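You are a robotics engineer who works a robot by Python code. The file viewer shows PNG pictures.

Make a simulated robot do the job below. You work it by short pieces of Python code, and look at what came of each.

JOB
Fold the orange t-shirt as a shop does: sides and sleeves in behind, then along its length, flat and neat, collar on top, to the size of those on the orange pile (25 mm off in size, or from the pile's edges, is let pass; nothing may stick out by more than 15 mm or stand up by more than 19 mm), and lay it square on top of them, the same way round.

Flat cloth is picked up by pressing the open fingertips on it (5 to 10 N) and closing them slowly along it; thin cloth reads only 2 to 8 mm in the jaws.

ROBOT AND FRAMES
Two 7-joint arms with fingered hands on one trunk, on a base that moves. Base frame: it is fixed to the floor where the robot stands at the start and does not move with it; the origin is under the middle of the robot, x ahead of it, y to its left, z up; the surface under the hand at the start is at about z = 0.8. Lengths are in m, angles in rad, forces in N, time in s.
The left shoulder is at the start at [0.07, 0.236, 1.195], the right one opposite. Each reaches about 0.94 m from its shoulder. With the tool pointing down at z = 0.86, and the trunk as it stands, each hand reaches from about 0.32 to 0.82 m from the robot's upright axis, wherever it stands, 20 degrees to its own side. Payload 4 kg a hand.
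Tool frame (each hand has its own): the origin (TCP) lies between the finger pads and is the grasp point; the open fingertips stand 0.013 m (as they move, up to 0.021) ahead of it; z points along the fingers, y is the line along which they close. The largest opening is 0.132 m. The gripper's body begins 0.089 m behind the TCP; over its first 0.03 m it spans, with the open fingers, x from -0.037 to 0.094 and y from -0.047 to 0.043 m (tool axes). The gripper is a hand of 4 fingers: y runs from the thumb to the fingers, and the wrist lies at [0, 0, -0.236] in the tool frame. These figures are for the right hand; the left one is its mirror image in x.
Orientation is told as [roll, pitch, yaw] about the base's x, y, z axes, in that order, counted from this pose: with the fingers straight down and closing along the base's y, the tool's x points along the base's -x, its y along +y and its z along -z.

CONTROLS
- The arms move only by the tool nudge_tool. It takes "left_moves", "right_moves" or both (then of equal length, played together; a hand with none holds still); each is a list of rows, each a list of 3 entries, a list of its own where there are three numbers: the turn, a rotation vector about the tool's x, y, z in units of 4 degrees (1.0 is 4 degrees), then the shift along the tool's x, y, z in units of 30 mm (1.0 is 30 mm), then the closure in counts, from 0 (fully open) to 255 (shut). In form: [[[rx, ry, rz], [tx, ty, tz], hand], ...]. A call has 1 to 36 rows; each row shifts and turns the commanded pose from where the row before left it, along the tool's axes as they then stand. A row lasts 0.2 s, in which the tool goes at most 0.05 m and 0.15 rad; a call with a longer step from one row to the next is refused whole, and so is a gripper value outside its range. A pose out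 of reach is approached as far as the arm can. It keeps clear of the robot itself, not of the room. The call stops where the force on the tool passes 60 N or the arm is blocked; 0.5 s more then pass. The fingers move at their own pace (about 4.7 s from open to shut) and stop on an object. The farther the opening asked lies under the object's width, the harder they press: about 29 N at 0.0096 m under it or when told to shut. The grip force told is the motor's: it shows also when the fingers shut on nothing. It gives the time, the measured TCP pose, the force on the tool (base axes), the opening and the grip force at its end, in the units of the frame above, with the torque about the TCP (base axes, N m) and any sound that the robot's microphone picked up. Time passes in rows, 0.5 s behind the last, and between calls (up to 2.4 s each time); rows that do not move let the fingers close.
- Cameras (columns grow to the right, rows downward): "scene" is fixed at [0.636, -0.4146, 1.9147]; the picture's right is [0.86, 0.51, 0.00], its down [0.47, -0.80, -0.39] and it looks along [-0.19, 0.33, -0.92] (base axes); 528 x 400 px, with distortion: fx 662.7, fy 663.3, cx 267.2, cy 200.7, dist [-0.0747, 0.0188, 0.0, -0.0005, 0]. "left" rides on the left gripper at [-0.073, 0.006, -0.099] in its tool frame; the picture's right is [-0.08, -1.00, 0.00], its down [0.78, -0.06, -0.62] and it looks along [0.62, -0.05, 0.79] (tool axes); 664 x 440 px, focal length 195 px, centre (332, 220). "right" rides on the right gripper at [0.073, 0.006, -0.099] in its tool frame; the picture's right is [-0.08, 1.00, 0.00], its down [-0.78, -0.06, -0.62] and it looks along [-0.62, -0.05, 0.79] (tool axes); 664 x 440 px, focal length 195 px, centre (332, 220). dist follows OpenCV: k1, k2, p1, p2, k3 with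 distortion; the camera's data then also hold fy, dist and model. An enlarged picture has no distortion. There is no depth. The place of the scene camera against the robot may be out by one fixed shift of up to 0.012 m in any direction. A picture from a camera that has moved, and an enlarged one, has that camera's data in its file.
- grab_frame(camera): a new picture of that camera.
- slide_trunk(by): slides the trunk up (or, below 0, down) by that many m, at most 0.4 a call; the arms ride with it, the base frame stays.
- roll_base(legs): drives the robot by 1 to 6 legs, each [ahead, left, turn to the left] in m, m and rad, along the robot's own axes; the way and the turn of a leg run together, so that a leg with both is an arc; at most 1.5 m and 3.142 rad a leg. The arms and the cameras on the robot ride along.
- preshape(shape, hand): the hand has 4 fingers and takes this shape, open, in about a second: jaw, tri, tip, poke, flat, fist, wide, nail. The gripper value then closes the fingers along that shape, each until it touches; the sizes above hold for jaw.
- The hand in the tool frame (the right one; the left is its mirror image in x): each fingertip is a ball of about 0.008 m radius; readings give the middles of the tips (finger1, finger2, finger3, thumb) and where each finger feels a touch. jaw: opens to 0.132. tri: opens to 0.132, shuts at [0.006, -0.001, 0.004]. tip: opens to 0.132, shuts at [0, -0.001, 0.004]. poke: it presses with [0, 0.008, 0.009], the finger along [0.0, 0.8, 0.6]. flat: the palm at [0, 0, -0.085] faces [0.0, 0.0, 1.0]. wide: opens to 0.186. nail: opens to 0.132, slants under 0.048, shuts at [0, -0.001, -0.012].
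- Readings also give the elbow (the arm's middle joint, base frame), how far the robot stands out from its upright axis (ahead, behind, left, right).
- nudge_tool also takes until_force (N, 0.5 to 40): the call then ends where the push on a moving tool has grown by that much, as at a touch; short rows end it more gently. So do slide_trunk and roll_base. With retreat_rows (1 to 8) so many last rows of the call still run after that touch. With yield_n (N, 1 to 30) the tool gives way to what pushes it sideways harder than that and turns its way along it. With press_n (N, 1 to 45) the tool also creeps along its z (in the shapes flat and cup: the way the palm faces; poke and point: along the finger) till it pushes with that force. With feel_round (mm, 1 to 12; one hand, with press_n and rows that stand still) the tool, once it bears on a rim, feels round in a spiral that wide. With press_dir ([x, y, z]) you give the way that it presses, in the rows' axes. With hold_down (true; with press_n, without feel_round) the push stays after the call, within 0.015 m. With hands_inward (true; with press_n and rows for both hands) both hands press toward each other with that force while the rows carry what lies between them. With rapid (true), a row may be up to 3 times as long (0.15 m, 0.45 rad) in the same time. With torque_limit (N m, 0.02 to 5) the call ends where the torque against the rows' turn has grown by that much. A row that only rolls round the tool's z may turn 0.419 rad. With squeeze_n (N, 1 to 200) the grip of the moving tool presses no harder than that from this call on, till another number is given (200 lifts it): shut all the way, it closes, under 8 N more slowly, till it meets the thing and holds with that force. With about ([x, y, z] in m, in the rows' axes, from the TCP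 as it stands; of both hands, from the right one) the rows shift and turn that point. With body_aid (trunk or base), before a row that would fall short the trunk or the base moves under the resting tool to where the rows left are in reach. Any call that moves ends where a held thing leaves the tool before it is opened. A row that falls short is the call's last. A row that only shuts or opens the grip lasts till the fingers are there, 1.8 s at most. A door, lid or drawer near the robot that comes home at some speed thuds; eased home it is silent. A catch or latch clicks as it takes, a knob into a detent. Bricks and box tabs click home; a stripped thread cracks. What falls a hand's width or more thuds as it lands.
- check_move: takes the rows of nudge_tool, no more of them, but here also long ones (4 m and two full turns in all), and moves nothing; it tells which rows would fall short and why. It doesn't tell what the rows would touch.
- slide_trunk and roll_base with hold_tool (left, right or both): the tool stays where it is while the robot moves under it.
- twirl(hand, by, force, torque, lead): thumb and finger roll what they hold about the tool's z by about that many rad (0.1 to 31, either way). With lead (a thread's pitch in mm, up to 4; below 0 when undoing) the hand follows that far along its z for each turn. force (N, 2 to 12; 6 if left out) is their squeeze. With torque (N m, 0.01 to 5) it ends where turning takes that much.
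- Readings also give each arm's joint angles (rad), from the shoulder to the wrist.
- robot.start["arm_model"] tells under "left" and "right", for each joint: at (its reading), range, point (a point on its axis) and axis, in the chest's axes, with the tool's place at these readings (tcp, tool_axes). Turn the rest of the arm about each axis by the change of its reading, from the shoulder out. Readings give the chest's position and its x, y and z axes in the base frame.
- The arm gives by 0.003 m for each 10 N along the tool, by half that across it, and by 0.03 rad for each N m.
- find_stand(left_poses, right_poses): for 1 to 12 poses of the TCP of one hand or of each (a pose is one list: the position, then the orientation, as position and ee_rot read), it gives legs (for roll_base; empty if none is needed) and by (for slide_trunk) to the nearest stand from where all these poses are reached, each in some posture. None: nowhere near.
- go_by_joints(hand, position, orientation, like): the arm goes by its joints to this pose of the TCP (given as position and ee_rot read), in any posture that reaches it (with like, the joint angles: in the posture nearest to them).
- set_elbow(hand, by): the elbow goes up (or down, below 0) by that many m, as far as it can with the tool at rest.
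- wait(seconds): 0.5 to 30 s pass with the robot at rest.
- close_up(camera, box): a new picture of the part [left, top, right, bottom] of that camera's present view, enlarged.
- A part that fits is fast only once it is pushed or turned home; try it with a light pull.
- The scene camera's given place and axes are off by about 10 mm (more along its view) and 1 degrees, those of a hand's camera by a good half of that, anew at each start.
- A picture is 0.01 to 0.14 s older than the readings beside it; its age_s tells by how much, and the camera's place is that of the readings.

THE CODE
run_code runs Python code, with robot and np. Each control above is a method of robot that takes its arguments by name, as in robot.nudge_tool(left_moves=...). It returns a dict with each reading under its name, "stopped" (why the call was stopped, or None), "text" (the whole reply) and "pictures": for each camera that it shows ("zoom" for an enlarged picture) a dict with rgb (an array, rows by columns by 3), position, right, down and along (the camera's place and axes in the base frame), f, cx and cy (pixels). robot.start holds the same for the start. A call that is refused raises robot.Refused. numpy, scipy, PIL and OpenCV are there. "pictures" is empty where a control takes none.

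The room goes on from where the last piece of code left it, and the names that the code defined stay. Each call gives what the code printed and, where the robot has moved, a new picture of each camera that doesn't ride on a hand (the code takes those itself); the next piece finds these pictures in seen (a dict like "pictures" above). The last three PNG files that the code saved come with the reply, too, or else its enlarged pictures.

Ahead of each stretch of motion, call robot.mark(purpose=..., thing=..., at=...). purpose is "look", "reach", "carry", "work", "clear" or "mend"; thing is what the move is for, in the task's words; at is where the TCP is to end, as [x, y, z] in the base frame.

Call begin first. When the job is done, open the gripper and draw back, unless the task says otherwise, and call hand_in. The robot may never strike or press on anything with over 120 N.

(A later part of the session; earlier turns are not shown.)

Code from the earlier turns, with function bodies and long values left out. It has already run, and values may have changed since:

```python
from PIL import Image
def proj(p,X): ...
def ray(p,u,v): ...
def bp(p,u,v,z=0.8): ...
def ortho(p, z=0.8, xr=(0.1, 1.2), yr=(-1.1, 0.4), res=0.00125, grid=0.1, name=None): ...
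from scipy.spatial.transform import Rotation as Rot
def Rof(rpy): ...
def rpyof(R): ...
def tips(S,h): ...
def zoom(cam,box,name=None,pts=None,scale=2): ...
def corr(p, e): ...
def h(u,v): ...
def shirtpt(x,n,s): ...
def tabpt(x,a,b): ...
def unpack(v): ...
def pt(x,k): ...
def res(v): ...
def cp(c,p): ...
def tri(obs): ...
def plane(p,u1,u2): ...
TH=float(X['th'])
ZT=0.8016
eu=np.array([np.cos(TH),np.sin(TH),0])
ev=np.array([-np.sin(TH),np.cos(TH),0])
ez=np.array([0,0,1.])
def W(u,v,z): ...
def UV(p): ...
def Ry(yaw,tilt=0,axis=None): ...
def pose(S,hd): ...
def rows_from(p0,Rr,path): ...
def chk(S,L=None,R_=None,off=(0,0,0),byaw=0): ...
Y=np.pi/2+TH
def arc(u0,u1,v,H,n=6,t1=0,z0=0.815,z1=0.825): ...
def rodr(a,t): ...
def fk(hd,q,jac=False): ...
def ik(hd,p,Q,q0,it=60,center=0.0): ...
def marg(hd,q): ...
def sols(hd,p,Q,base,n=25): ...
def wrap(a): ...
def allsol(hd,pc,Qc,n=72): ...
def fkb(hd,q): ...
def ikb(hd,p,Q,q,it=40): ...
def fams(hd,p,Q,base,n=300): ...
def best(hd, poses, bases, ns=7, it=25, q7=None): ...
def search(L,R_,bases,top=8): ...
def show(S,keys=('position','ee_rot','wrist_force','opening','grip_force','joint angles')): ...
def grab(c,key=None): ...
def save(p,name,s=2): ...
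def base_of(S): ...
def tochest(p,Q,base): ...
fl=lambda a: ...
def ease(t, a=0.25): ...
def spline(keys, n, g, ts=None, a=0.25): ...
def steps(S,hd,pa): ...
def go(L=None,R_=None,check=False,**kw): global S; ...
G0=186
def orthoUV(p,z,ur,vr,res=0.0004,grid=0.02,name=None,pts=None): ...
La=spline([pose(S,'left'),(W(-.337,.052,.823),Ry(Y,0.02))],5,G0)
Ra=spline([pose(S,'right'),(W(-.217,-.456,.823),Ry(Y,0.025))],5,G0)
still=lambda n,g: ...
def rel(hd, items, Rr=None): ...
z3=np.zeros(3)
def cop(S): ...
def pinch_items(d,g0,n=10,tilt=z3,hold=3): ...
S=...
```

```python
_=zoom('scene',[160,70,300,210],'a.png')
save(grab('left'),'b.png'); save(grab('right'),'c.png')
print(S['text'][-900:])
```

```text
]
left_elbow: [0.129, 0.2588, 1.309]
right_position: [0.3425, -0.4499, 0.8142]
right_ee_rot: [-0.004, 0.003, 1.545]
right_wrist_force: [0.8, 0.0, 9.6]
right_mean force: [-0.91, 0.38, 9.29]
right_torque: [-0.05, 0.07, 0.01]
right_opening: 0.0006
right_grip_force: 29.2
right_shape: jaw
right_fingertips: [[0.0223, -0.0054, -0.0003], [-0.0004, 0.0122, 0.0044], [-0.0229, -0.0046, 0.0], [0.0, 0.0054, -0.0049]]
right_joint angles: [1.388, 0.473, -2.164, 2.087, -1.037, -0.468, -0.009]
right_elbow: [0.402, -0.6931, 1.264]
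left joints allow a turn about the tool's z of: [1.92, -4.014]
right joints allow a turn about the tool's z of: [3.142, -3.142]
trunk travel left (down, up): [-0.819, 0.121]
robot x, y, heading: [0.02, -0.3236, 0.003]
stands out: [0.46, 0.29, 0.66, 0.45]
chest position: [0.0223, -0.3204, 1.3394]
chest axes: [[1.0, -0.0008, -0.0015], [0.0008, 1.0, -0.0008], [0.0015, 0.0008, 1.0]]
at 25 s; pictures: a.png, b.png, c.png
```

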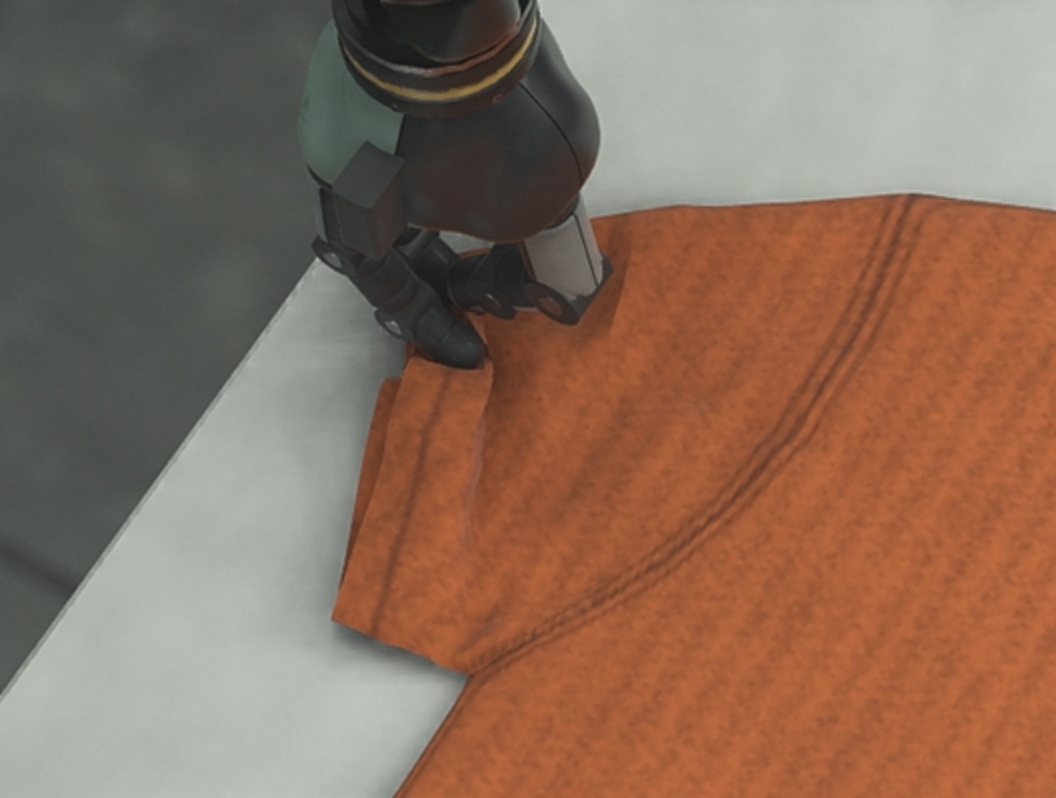

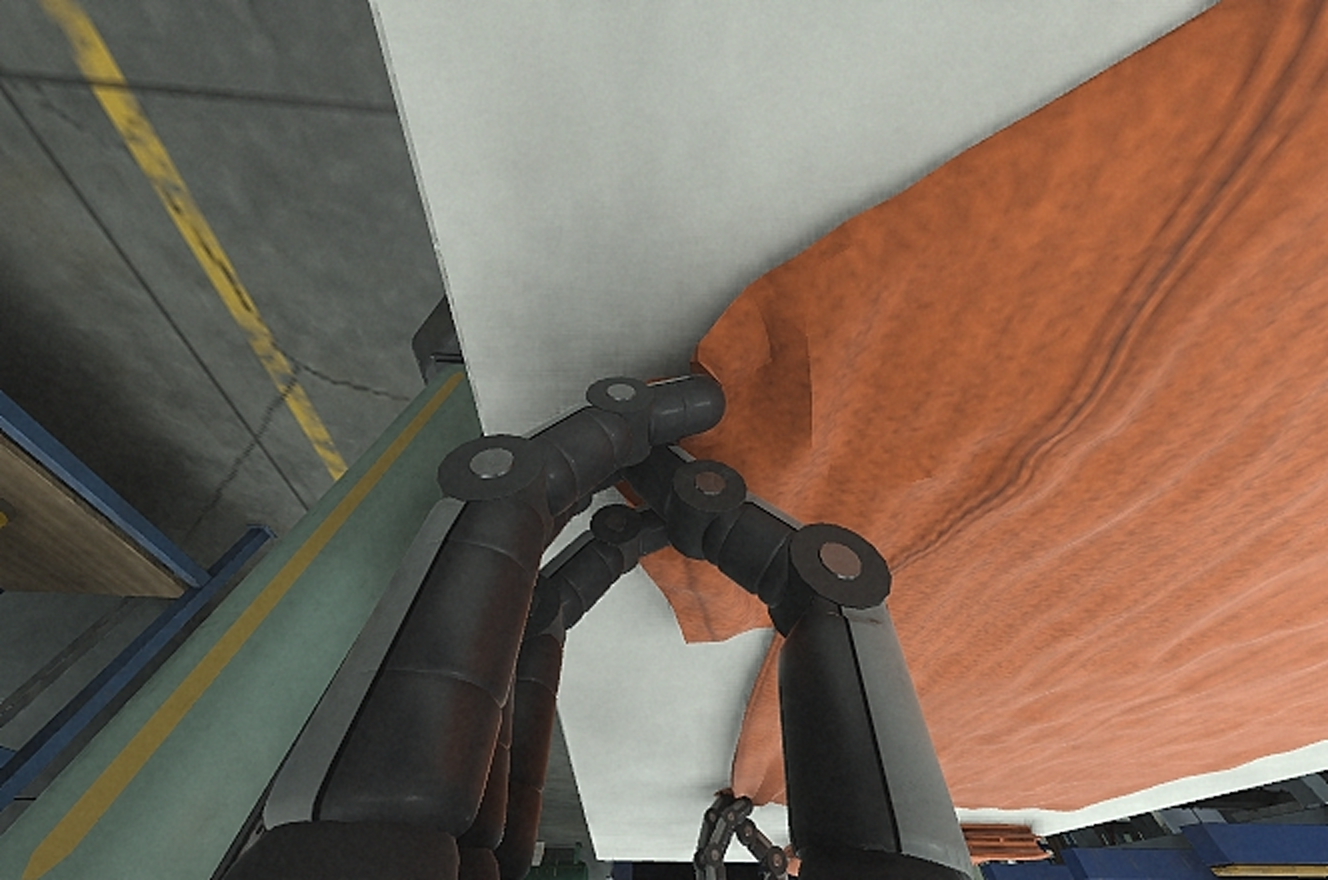

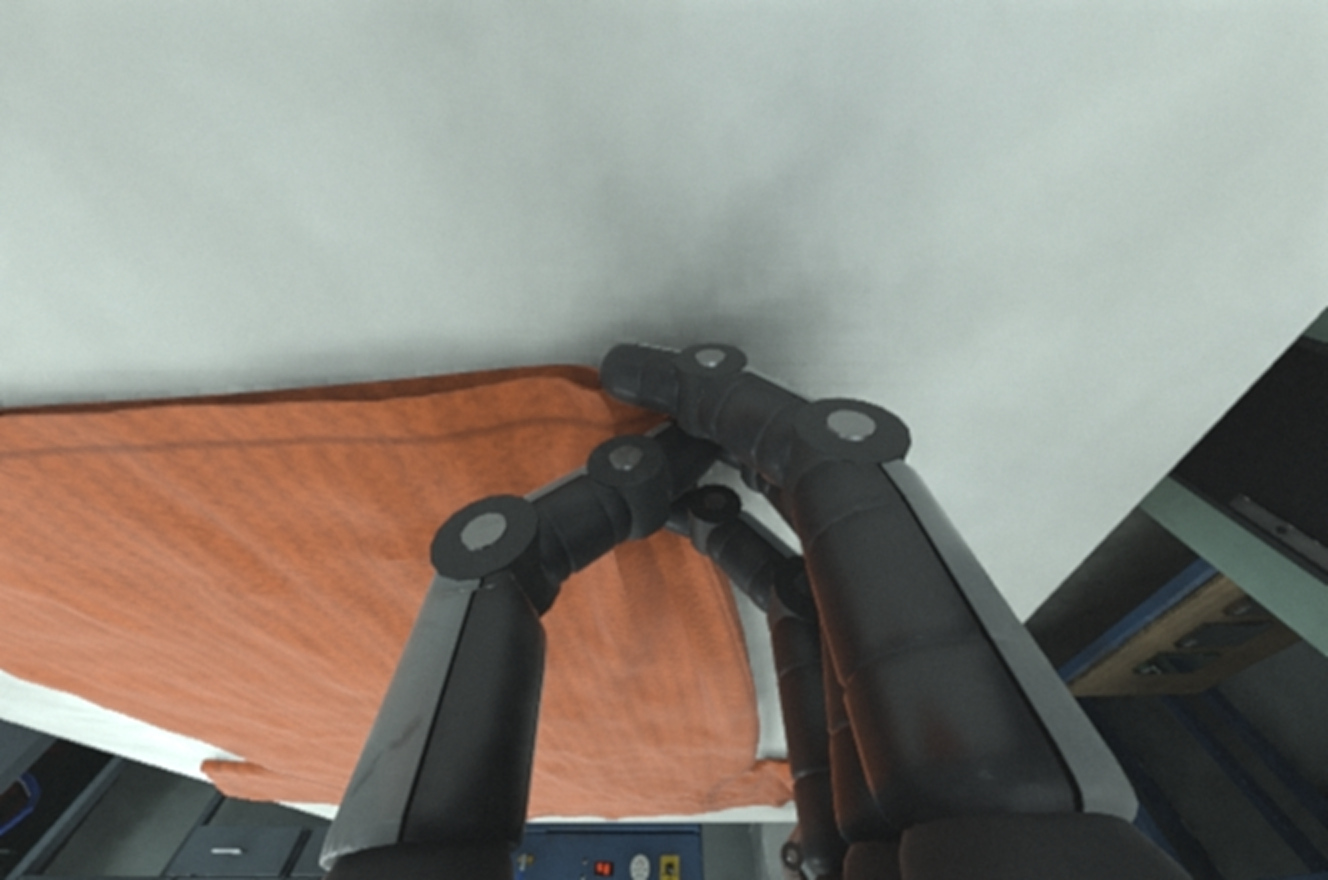

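```python
robot.mark(purpose='work',thing='fold the near side and sleeve of the orange t-shirt',at=fl(W(-.312,.052,.847)))
La=spline([pose(S,'left'),(W(-.310,.052,.847),Ry(Y,0.03))],5,255)
Ra=spline([pose(S,'right'),(W(-.194,-.456,.842),Ry(Y,0.03))],5,255)
go(La,Ra); cop(S)
_=zoom('scene',[160,70,300,210],'a.png')
save(grab('left'),'b.png'); save(grab('right'),'c.png')
```

```text
t 25.8 stopped stopped in row 2 (right hand): the held thing left the tool; the commanded pose is now the measured one base [0.02, -0.3236, 0.002] chest [0.0235, -0.32, 1.3389]
  left uv [-0.3197  0.0527  0.8145] {'position': [0.2382, 0.0619, 0.8145], 'ee_rot': [0.003, -0.002, 1.544], 'wrist_force': [-0.5, 0.1, 0.6], 'opening': 0.0, 'grip_force': 29.5, 'joint angles': [1.337, 1.515, -2.288, 2.257, -0.756, -0.555, -1.093]}
  right uv [-0.1999 -0.4555  0.8163] {'position': [0.3433, -0.4495, 0.8163], 'ee_rot': [0.004, -0.002, 1.545], 'wrist_force': [0.4, -0.3, 1.2], 'opening': 0.0, 'grip_force': 29.2, 'joint angles': [1.393, 0.483, -2.161, 2.093, -1.035, -0.459, -0.016]}
  extra {"left joints allow a turn about the tool's z of": [1.92, -4.014], "right joints allow a turn about the tool's z of": [3.142, -3.142], 'stopped in row 2 (right hand)': 'the held thing left the tool; the commanded pose is now the measured one'}
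left F [-0.5  0.1  0.6] T [-0.01 -0.04 -0.01] centre of pressure u,v [ 0.078 -0.017] [[-0.0229, -0.0071, -0.0011], [0.0002, 0.0127, 0.0057], [0.0238, -0.0064, -0.0015], [0.0001, 0.0026, -0.0029]] {}
right F [ 0.4 -0.3  1.2] T [0.03 0.05 0.  ] centre of pressure u,v [-0.047  0.027] [[0.0234, -0.0077, -0.002], [0.0002, 0.0134, 0.0073], [-0.0228, -0.0072, -0.0008], [-0.0006, 0.0065, -0.0037]] {}
at 26 s; pictures: scene, a.png, b.png, c.png
```

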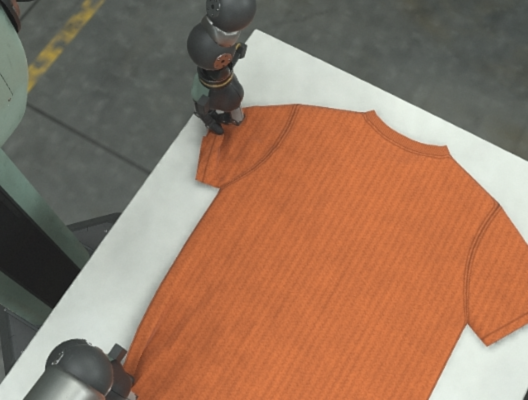

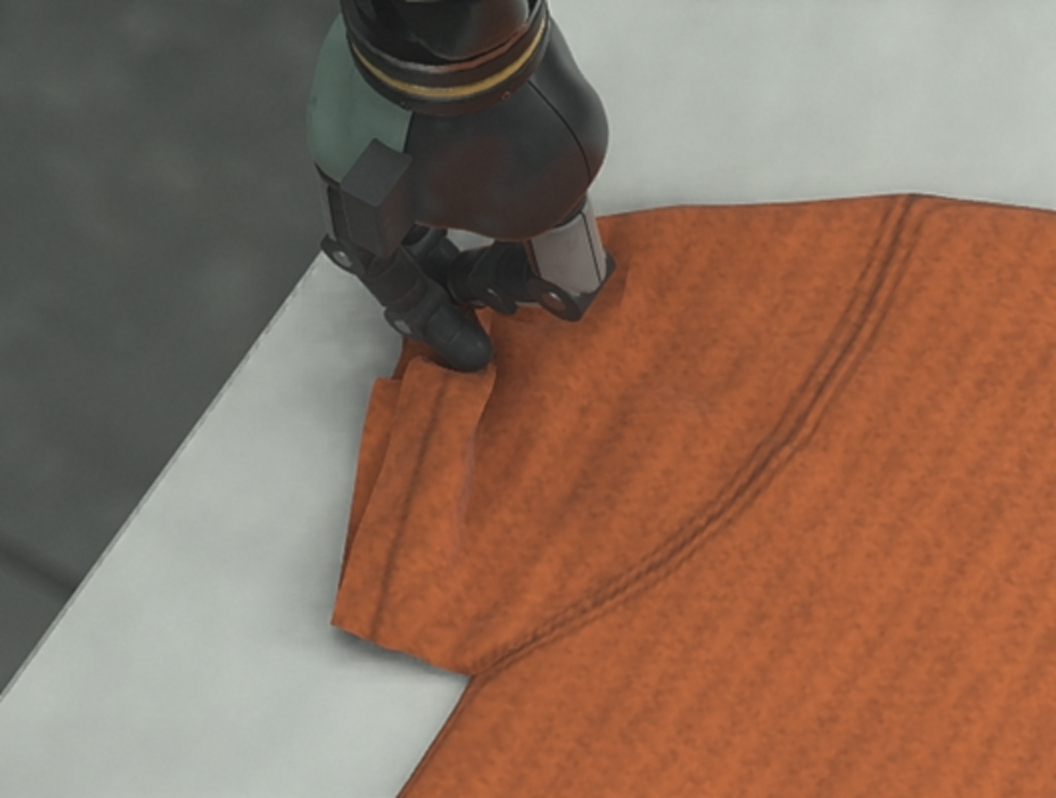

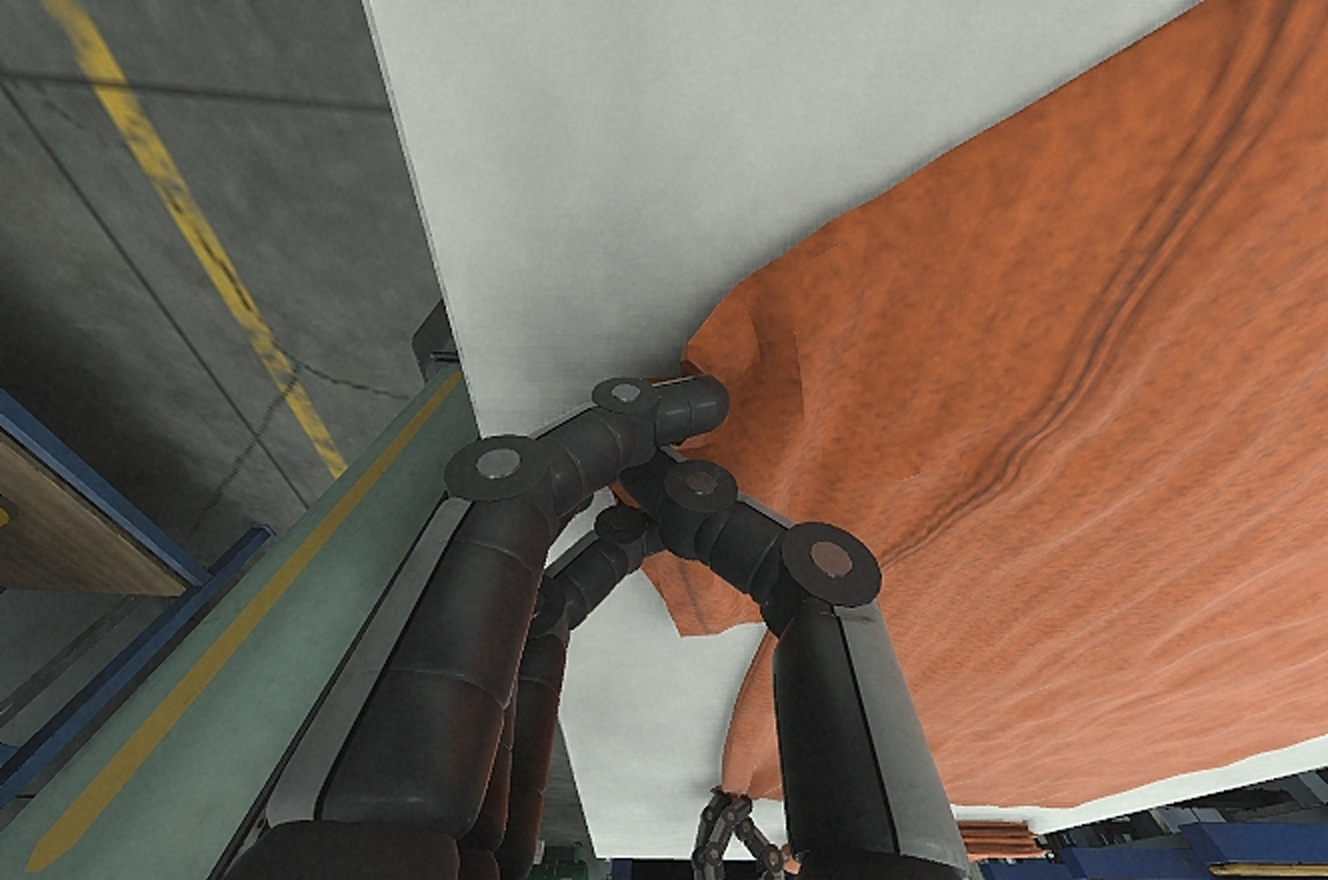

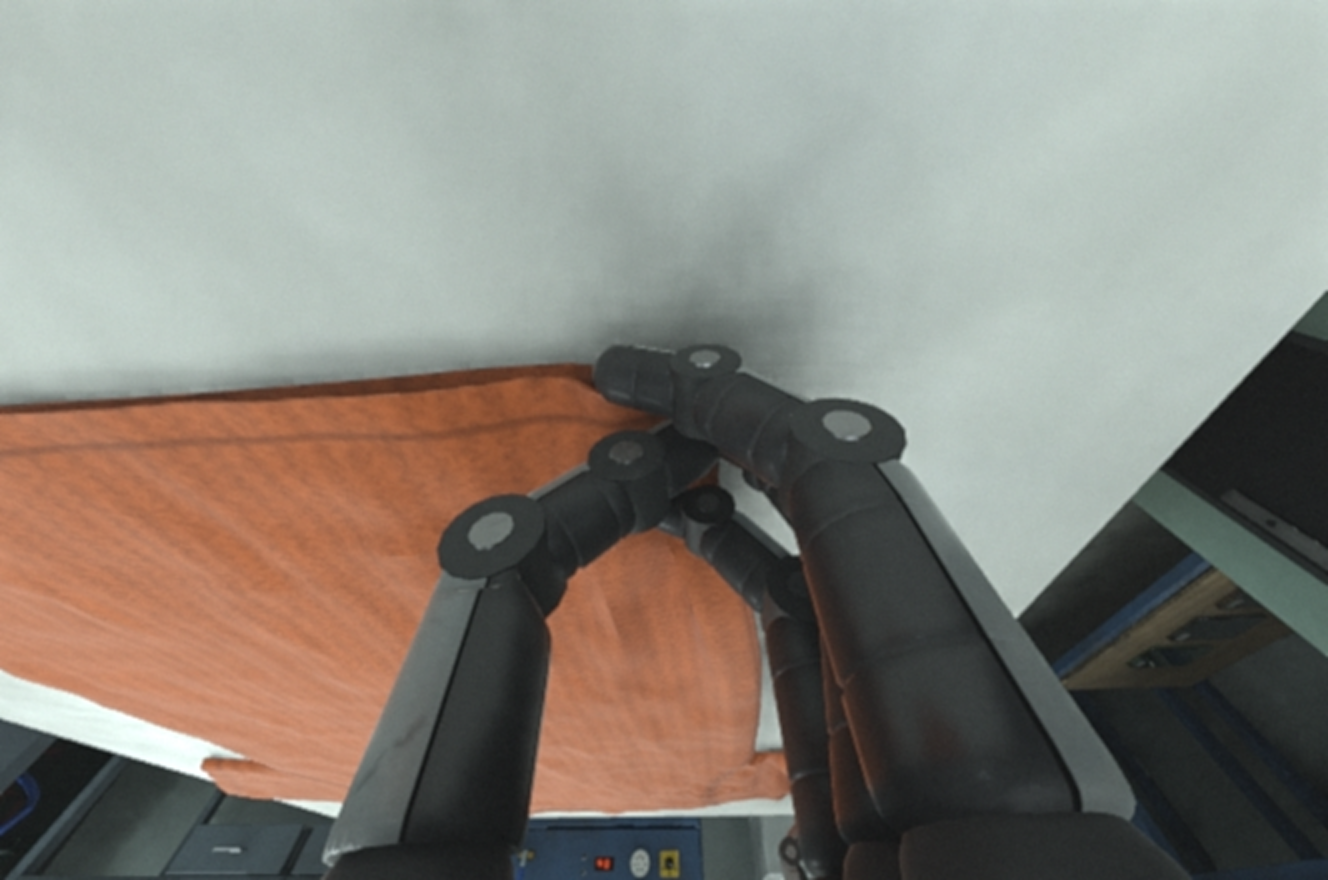

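```python
La=spline([pose(S,'left'),(W(-.310,.052,.847),Ry(Y,0.03))],5,255)
Ra=spline([pose(S,'right'),(W(-.194,-.456,.842),Ry(Y,0.03))],5,255)
go(La,Ra); cop(S)
_=zoom('scene',[160,70,300,210],'a.png')
save(grab('left'),'b.png'); save(grab('right'),'c.png')
```

```text
t 27.8 stopped None base [0.02, -0.3236, 0.003] chest [0.0234, -0.32, 1.3393]
  left uv [-0.3102  0.0519  0.8472] {'position': [0.2477, 0.0608, 0.8472], 'ee_rot': [0.028, 0.003, 1.545], 'wrist_force': [-0.1, 0.0, -0.2], 'opening': 0.0, 'grip_force': 2.6, 'joint angles': [1.403, 1.552, -2.204, 2.313, -0.946, -0.494, -0.997]}
  right uv [-0.1939 -0.4553  0.8425] {'position': [0.3493, -0.4495, 0.8425], 'ee_rot': [0.023, 0.002, 1.545], 'wrist_force': [-0.3, 0.2, -0.2], 'opening': 0.056, 'grip_force': 9.2, 'joint angles': [1.447, 0.496, -2.124, 2.129, -1.086, -0.386, 0.016]}
  extra {"left joints allow a turn about the tool's z of": [1.92, -3.84], "right joints allow a turn about the tool's z of": [2.967, -3.142]}
left F [-0.1  0.  -0.2] T [ 0.   -0.02  0.  ] centre of pressure u,v [0.043 0.001] [[-0.0231, 0.0024, 0.0055], [-0.0001, 0.0093, 0.0084], [0.0227, 0.0019, 0.0048], [0.0003, -0.0046, 0.0025]] {}
right F [-0.3  0.2 -0.2] T [-0.04 -0.05  0.  ] centre of pressure u,v [ 0.11  -0.082] [[0.0227, -0.0004, 0.0035], [0.0001, 0.012, 0.0081], [-0.0232, -0.0002, 0.0036], [0.0002, -0.0008, 0.0015]] {}
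at 29 s; pictures: scene, a.png, b.png, c.png
```

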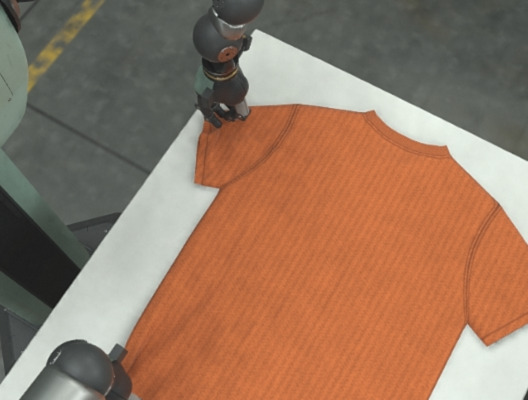

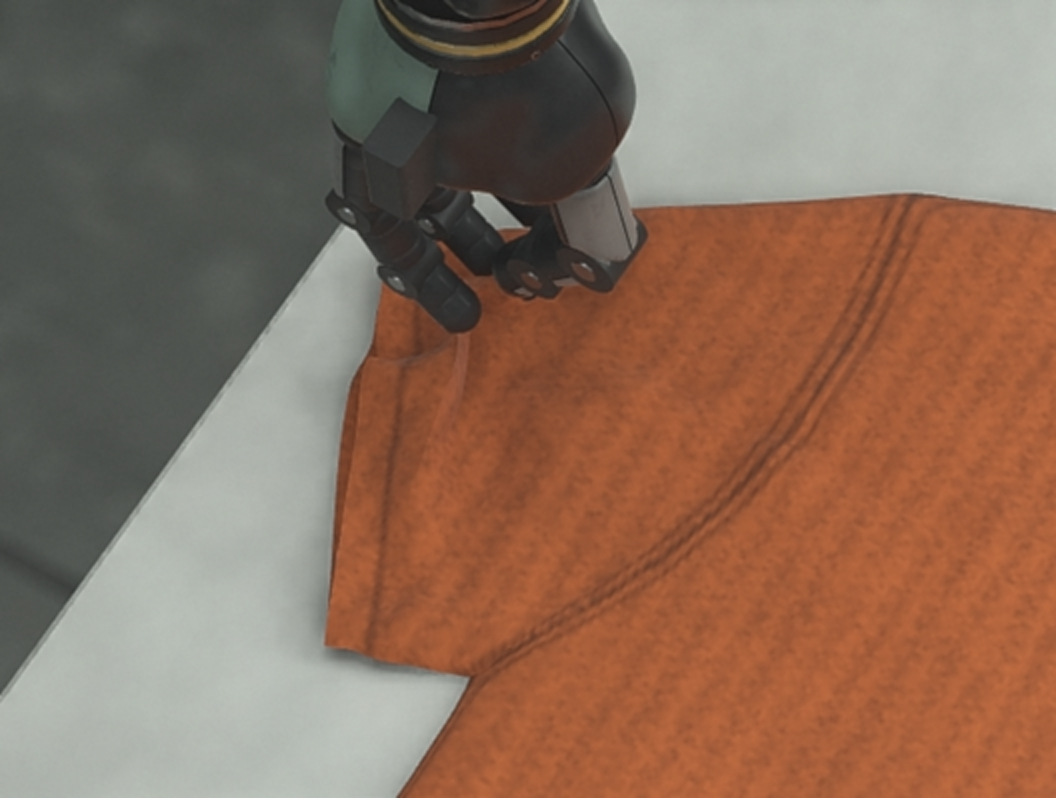

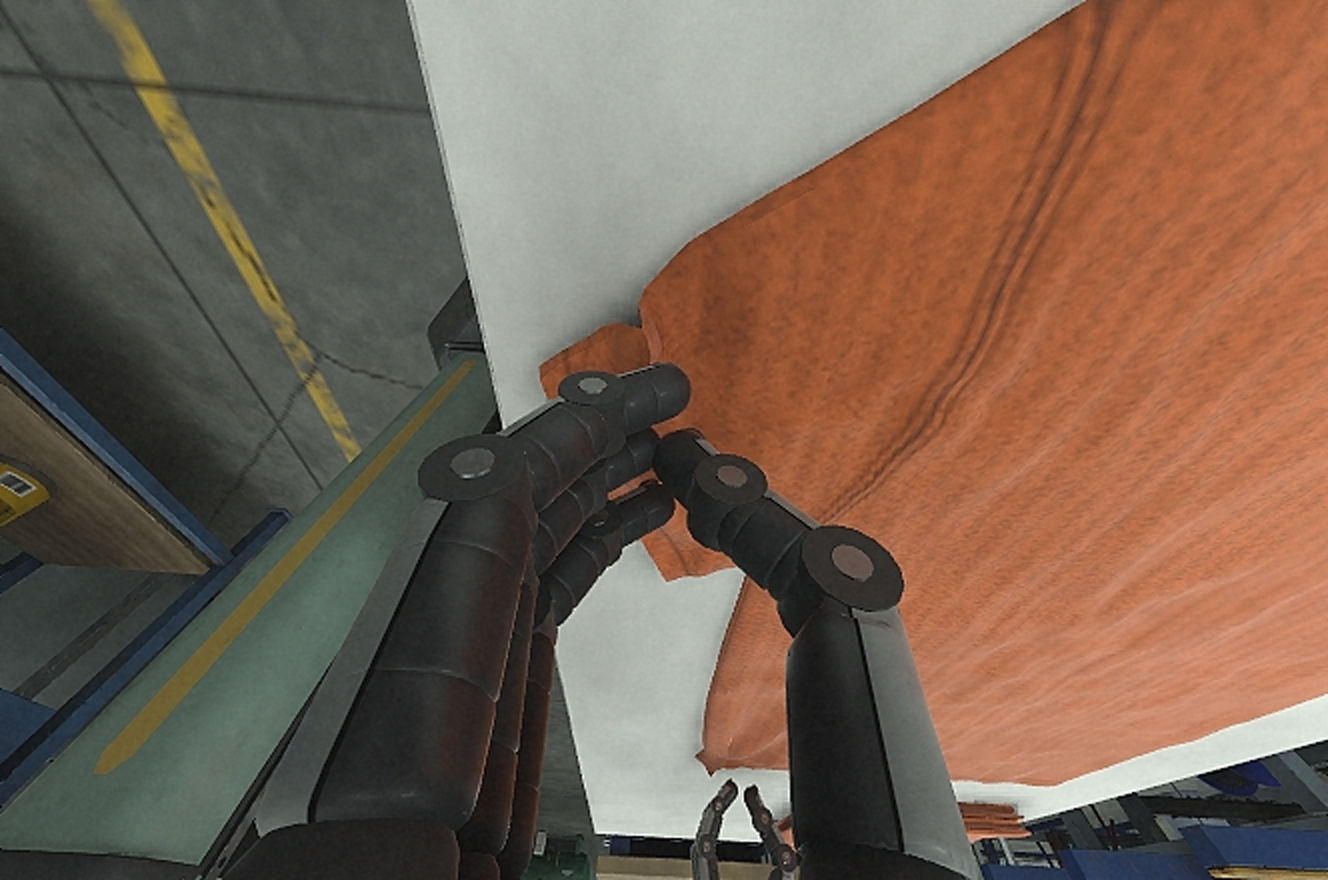

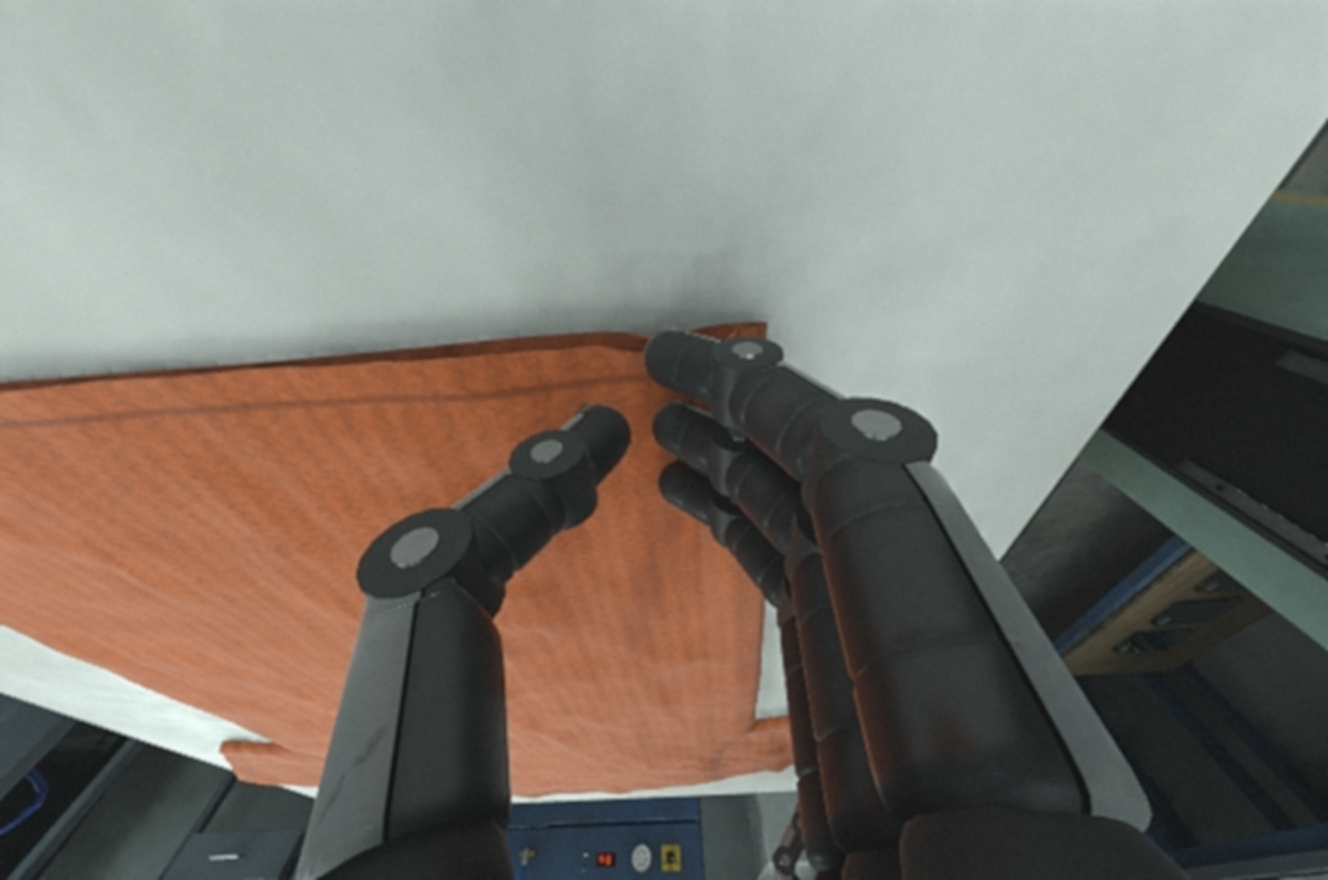

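```python
S=robot.wait(seconds=0.5); show(S); cop(S)
pl=grab('left','l3'); pr=grab('right','r3')
_=zoom('left',[220,90,440,290],'a.png'); _=zoom('right',[220,110,440,290],'b.png')
a=orthoUV(pl,ZT+.003,(-.44,-.24),(-.06,.14),pts=tips(S,'left')); b=orthoUV(pr,ZT+.003,(-.32,-.12),(-.56,-.36),pts=tips(S,'right'))
Image.fromarray(np.hstack([a[:500,:500],b[:500,:500]])).save('c.png')
```

```text
t 29.9 stopped None base [0.02, -0.3236, 0.003] chest [0.0234, -0.32, 1.3393]
  left uv [-0.3104  0.0521  0.8469] {'position': [0.2475, 0.061, 0.8469], 'ee_rot': [0.028, 0.003, 1.545], 'wrist_force': [-0.1, 0.1, -0.2], 'opening': 0.0, 'grip_force': 3.2, 'joint angles': [1.403, 1.552, -2.204, 2.313, -0.946, -0.494, -0.997]}
  right uv [-0.1942 -0.4563  0.842 ] {'position': [0.3489, -0.4505, 0.842], 'ee_rot': [0.023, 0.002, 1.545], 'wrist_force': [-0.2, 0.2, -0.1], 'opening': 0.0, 'grip_force': 0.2, 'joint angles': [1.447, 0.499, -2.126, 2.129, -1.086, -0.387, 0.016]}
  extra {'left_mean force': [-0.16, 0.07, -0.2], 'right_mean force': [-0.06, 0.06, -0.03]}
left F [-0.1  0.1 -0.2] T [-0.01 -0.03  0.  ] centre of pressure u,v [ 0.063 -0.021] [[-0.0227, 0.0028, 0.0056], [0.0002, 0.0093, 0.007], [0.0226, 0.0039, 0.0043], [0.0, -0.0061, 0.0024]] {}
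right F [-0.2  0.2 -0.1] T [-0.03 -0.03 -0.01] centre of pressure u,v [ 0.067 -0.063] [[0.0233, 0.0044, 0.0049], [-0.0001, 0.0039, 0.0069], [-0.0232, 0.0036, 0.0045], [0.0002, -0.0118, 0.0045]] {}
at 30 s; pictures: scene, a.png, b.png, c.png
```

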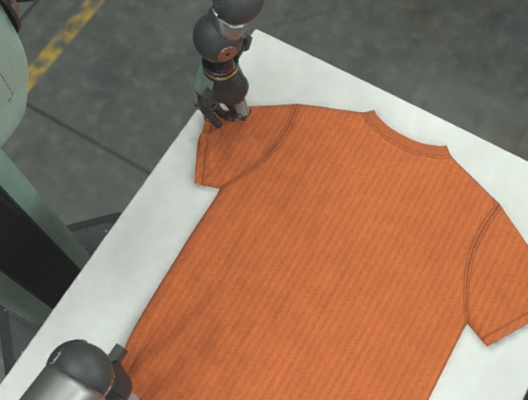

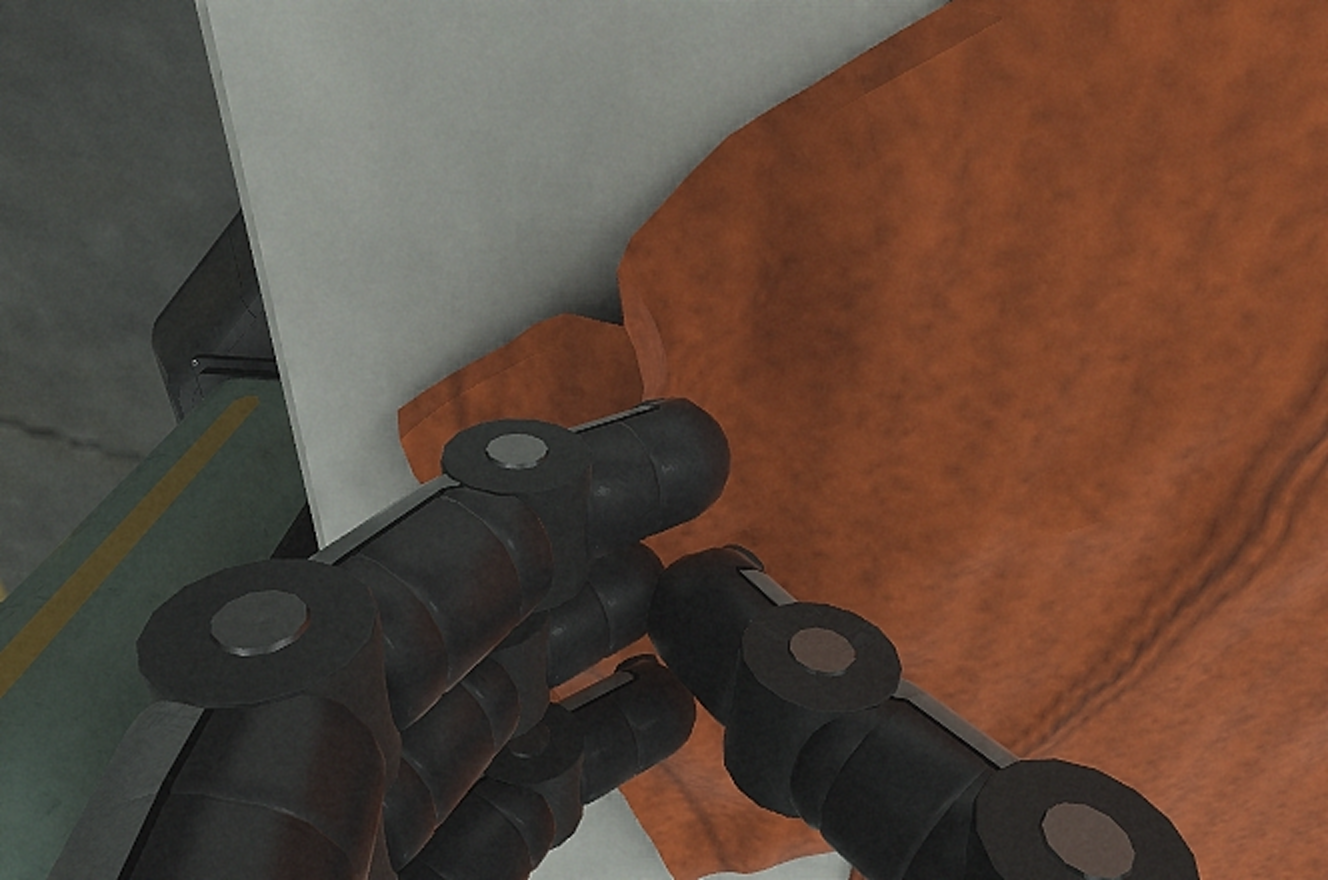

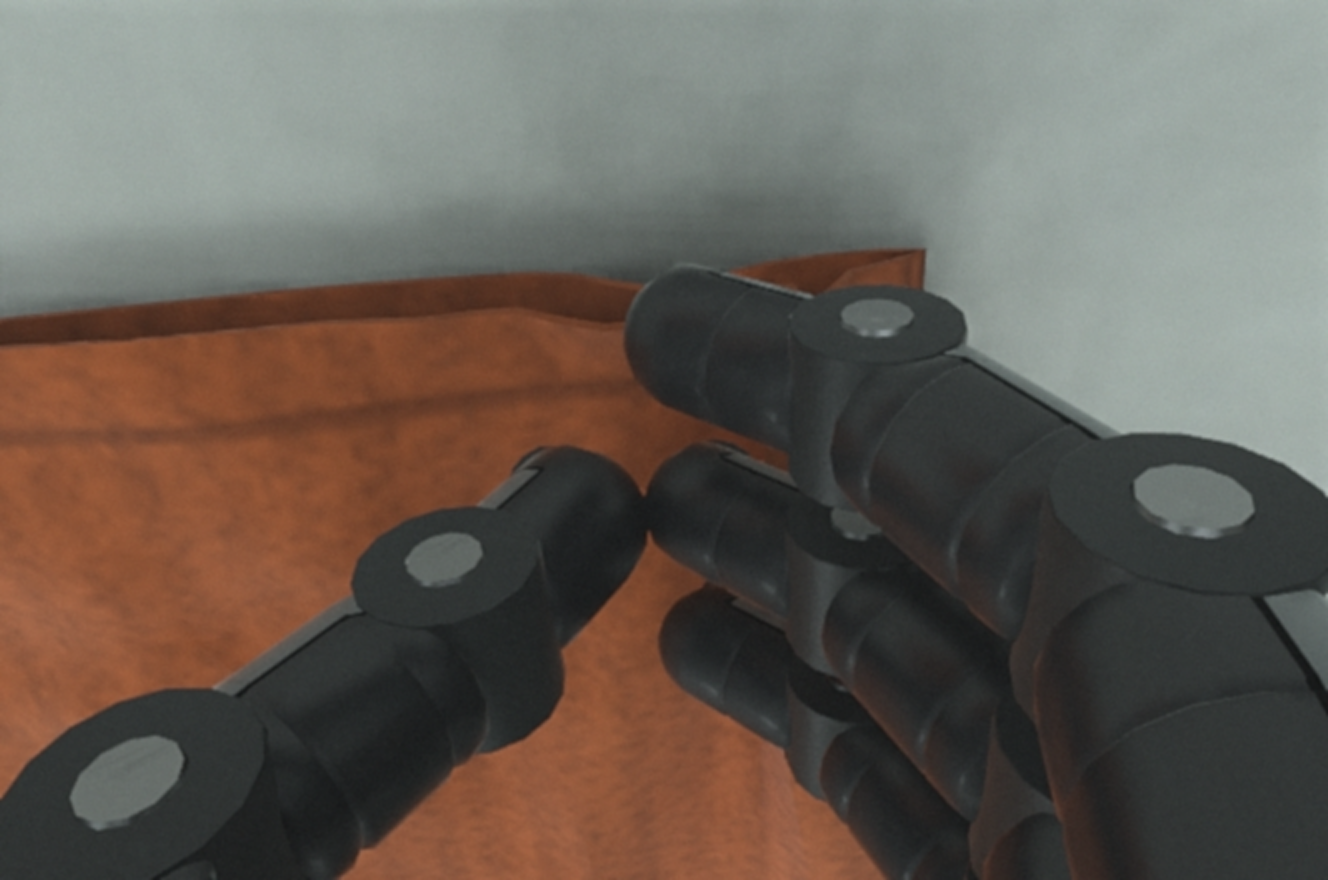

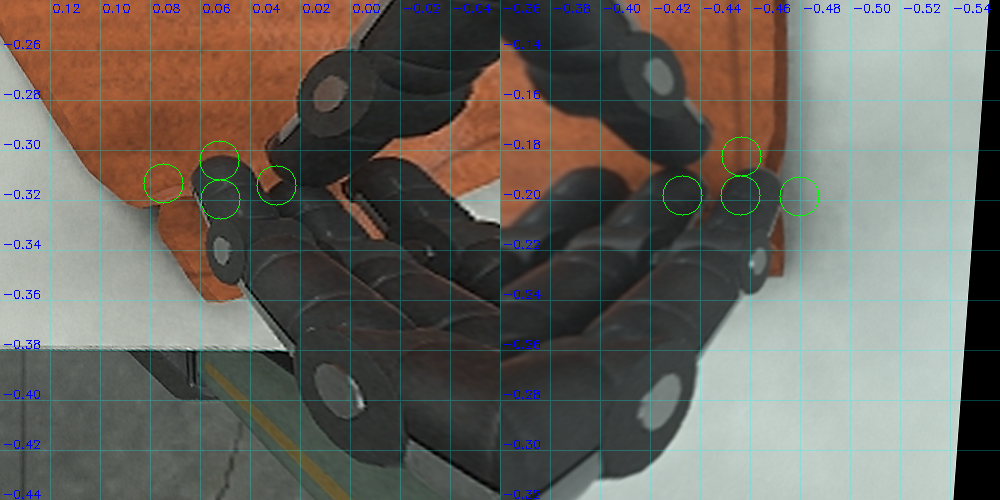

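```python
cnt=lambda o:int(round(255*(1-o/0.132)))
def Rt(psi,roll=0.004):
    # psi: yaw from the shirt's axes; roll>0 lowers the thumb
    return Rof([roll,0,psi+TH])
def grasp_pose(O,psi,o,z,fingers_outer=True):
    y=np.array([-np.sin(psi),np.cos(psi)]); d=(o+0.018)/2
    c=np.array(O)-y*(d-0.001) if fingers_outer else np.array(O)+y*(d+0.001)
    return W(c[0],c[1],z)
GL,GR=cnt(0.060),cnt(0.052); psR=np.radians(140)
pL=grasp_pose((-.349,.052),np.pi/2,0.060,0.819); pR=grasp_pose((-.2225,-.4645),psR,0.052,0.820); print(UV(pL),UV(pR))
robot.mark(purpose='mend',thing='pinch the near sleeve and hem of the orange t-shirt anew',at=fl(pL))
La=spline([pose(S,'left'),(pL+ez*0.018,Rt(np.pi/2,.007))],10,GL)+spline([(pL+ez*0.018,Rt(np.pi/2,.007)),(pL,Rt(np.pi/2,.007))],3,GL)
Ra=spline([pose(S,'right'),(pR+ez*0.016,Rt(psR,.002))],10,GR)+spline([(pR+ez*0.016,Rt(psR,.002)),(pR,Rt(psR,.002))],3,GR)
go(La,Ra,check=True); go(La,Ra)
S=robot.nudge_tool(left_moves=still(6,GL),right_moves=still(6,GR),press_n=7); show(S)
def cop(S):
    for hd in('left','right'):
        R=pose(S,hd)[1]; F=R.T@np.array(S[hd+'_wrist_force']); Tq=R.T@np.array(S[hd+'_torque']); fz=min(F[2],-.5)
        print(hd,'F tool',np.round(F,1),'centre of pressure x,y(+ = fingers)',np.round([(0.013*F[0]-Tq[1])/fz,(Tq[0]+0.013*F[1])/fz],3),S[hd+'_fingertips'],{k:v for k,v in S.items() if k.startswith(hd) and 'touch' in k})
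cop(S)
_=zoom('left',[220,110,440,290],'a.png'); _=zoom('right',[220,110,440,290],'b.png')
```

```text
[-0.311  0.052  0.819] [-0.2006 -0.4385  0.82  ]
[(np.float64(0.008), np.float64(0.003)), (np.float64(0.007), np.float64(0.116))]
every row is in reach
t 33.0 stopped None base [0.02, -0.3236, 0.003] chest [0.0233, -0.3197, 1.3385]
  left uv [-0.3111  0.0522  0.8189] {'position': [0.2468, 0.0612, 0.8189], 'ee_rot': [0.011, -0.001, 1.539], 'wrist_force': [0.0, 0.4, 0.2], 'opening': 0.06, 'grip_force': 0.0, 'joint angles': [1.333, 1.501, -2.243, 2.255, -0.806, -0.536, -1.059]}
  right uv [-0.2008 -0.4377  0.8207] {'position': [0.3429, -0.4317, 0.8207], 'ee_rot': [0.003, -0.009, 2.409], 'wrist_force': [0.2, -0.1, 0.3], 'opening': 0.0513, 'grip_force': 0.0, 'joint angles': [1.454, 0.391, -2.215, 2.089, -0.993, -0.414, -0.803]}
  extra {"left joints allow a turn about the tool's z of": [1.92, -4.014], "right joints allow a turn about the tool's z of": [3.84, -2.269]}
t 34.7 stopped None base [0.02, -0.3236, 0.003] chest [0.0228, -0.3204, 1.3386]
  left uv [-0.3108  0.0517  0.8132] {'position': [0.2471, 0.0607, 0.8132], 'ee_rot': [0.012, 0.0, 1.539], 'wrist_force': [0.6, 0.4, 8.1], 'opening': 0.0597, 'grip_force': 0.1, 'joint angles': [1.318, 1.485, -2.246, 2.236, -0.784, -0.532, -1.068]}
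  right uv [-0.201  -0.4379  0.8145] {'position': [0.3427, -0.4319, 0.8145], 'ee_rot': [0.003, -0.009, 2.409], 'wrist_force': [0.4, -0.8, 7.8], 'opening': 0.0516, 'grip_force': 0.1, 'joint angles': [1.44, 0.389, -2.22, 2.072, -0.983, -0.419, -0.819]}
  extra {'left_mean force': [0.12, 0.11, 3.96], 'right_mean force': [0.26, -0.37, 4.23], "left joints allow a turn about the tool's z of": [1.92, -4.014], "right joints allow a turn about the tool's z of": [4.014, -2.269]}
left F tool [-0.4 -0.5 -8.1] centre of pressure x,y(+ = fingers) [0.012 0.018] [[-0.0238, 0.0375, 0.0047], [0.0006, 0.0381, 0.0054], [0.0232, 0.0382, 0.0044], [-0.0001, -0.0395, 0.0043]] {}
right F tool [ 0.8  0.4 -7.8] centre of pressure x,y(+ = fingers) [-0.002  0.007] [[0.0228, 0.0342, 0.0051], [-0.0002, 0.0341, 0.005], [-0.0234, 0.0336, 0.0053], [-0.0008, -0.0351, 0.003]] {}
at 35 s; pictures: scene, a.png, b.png
```

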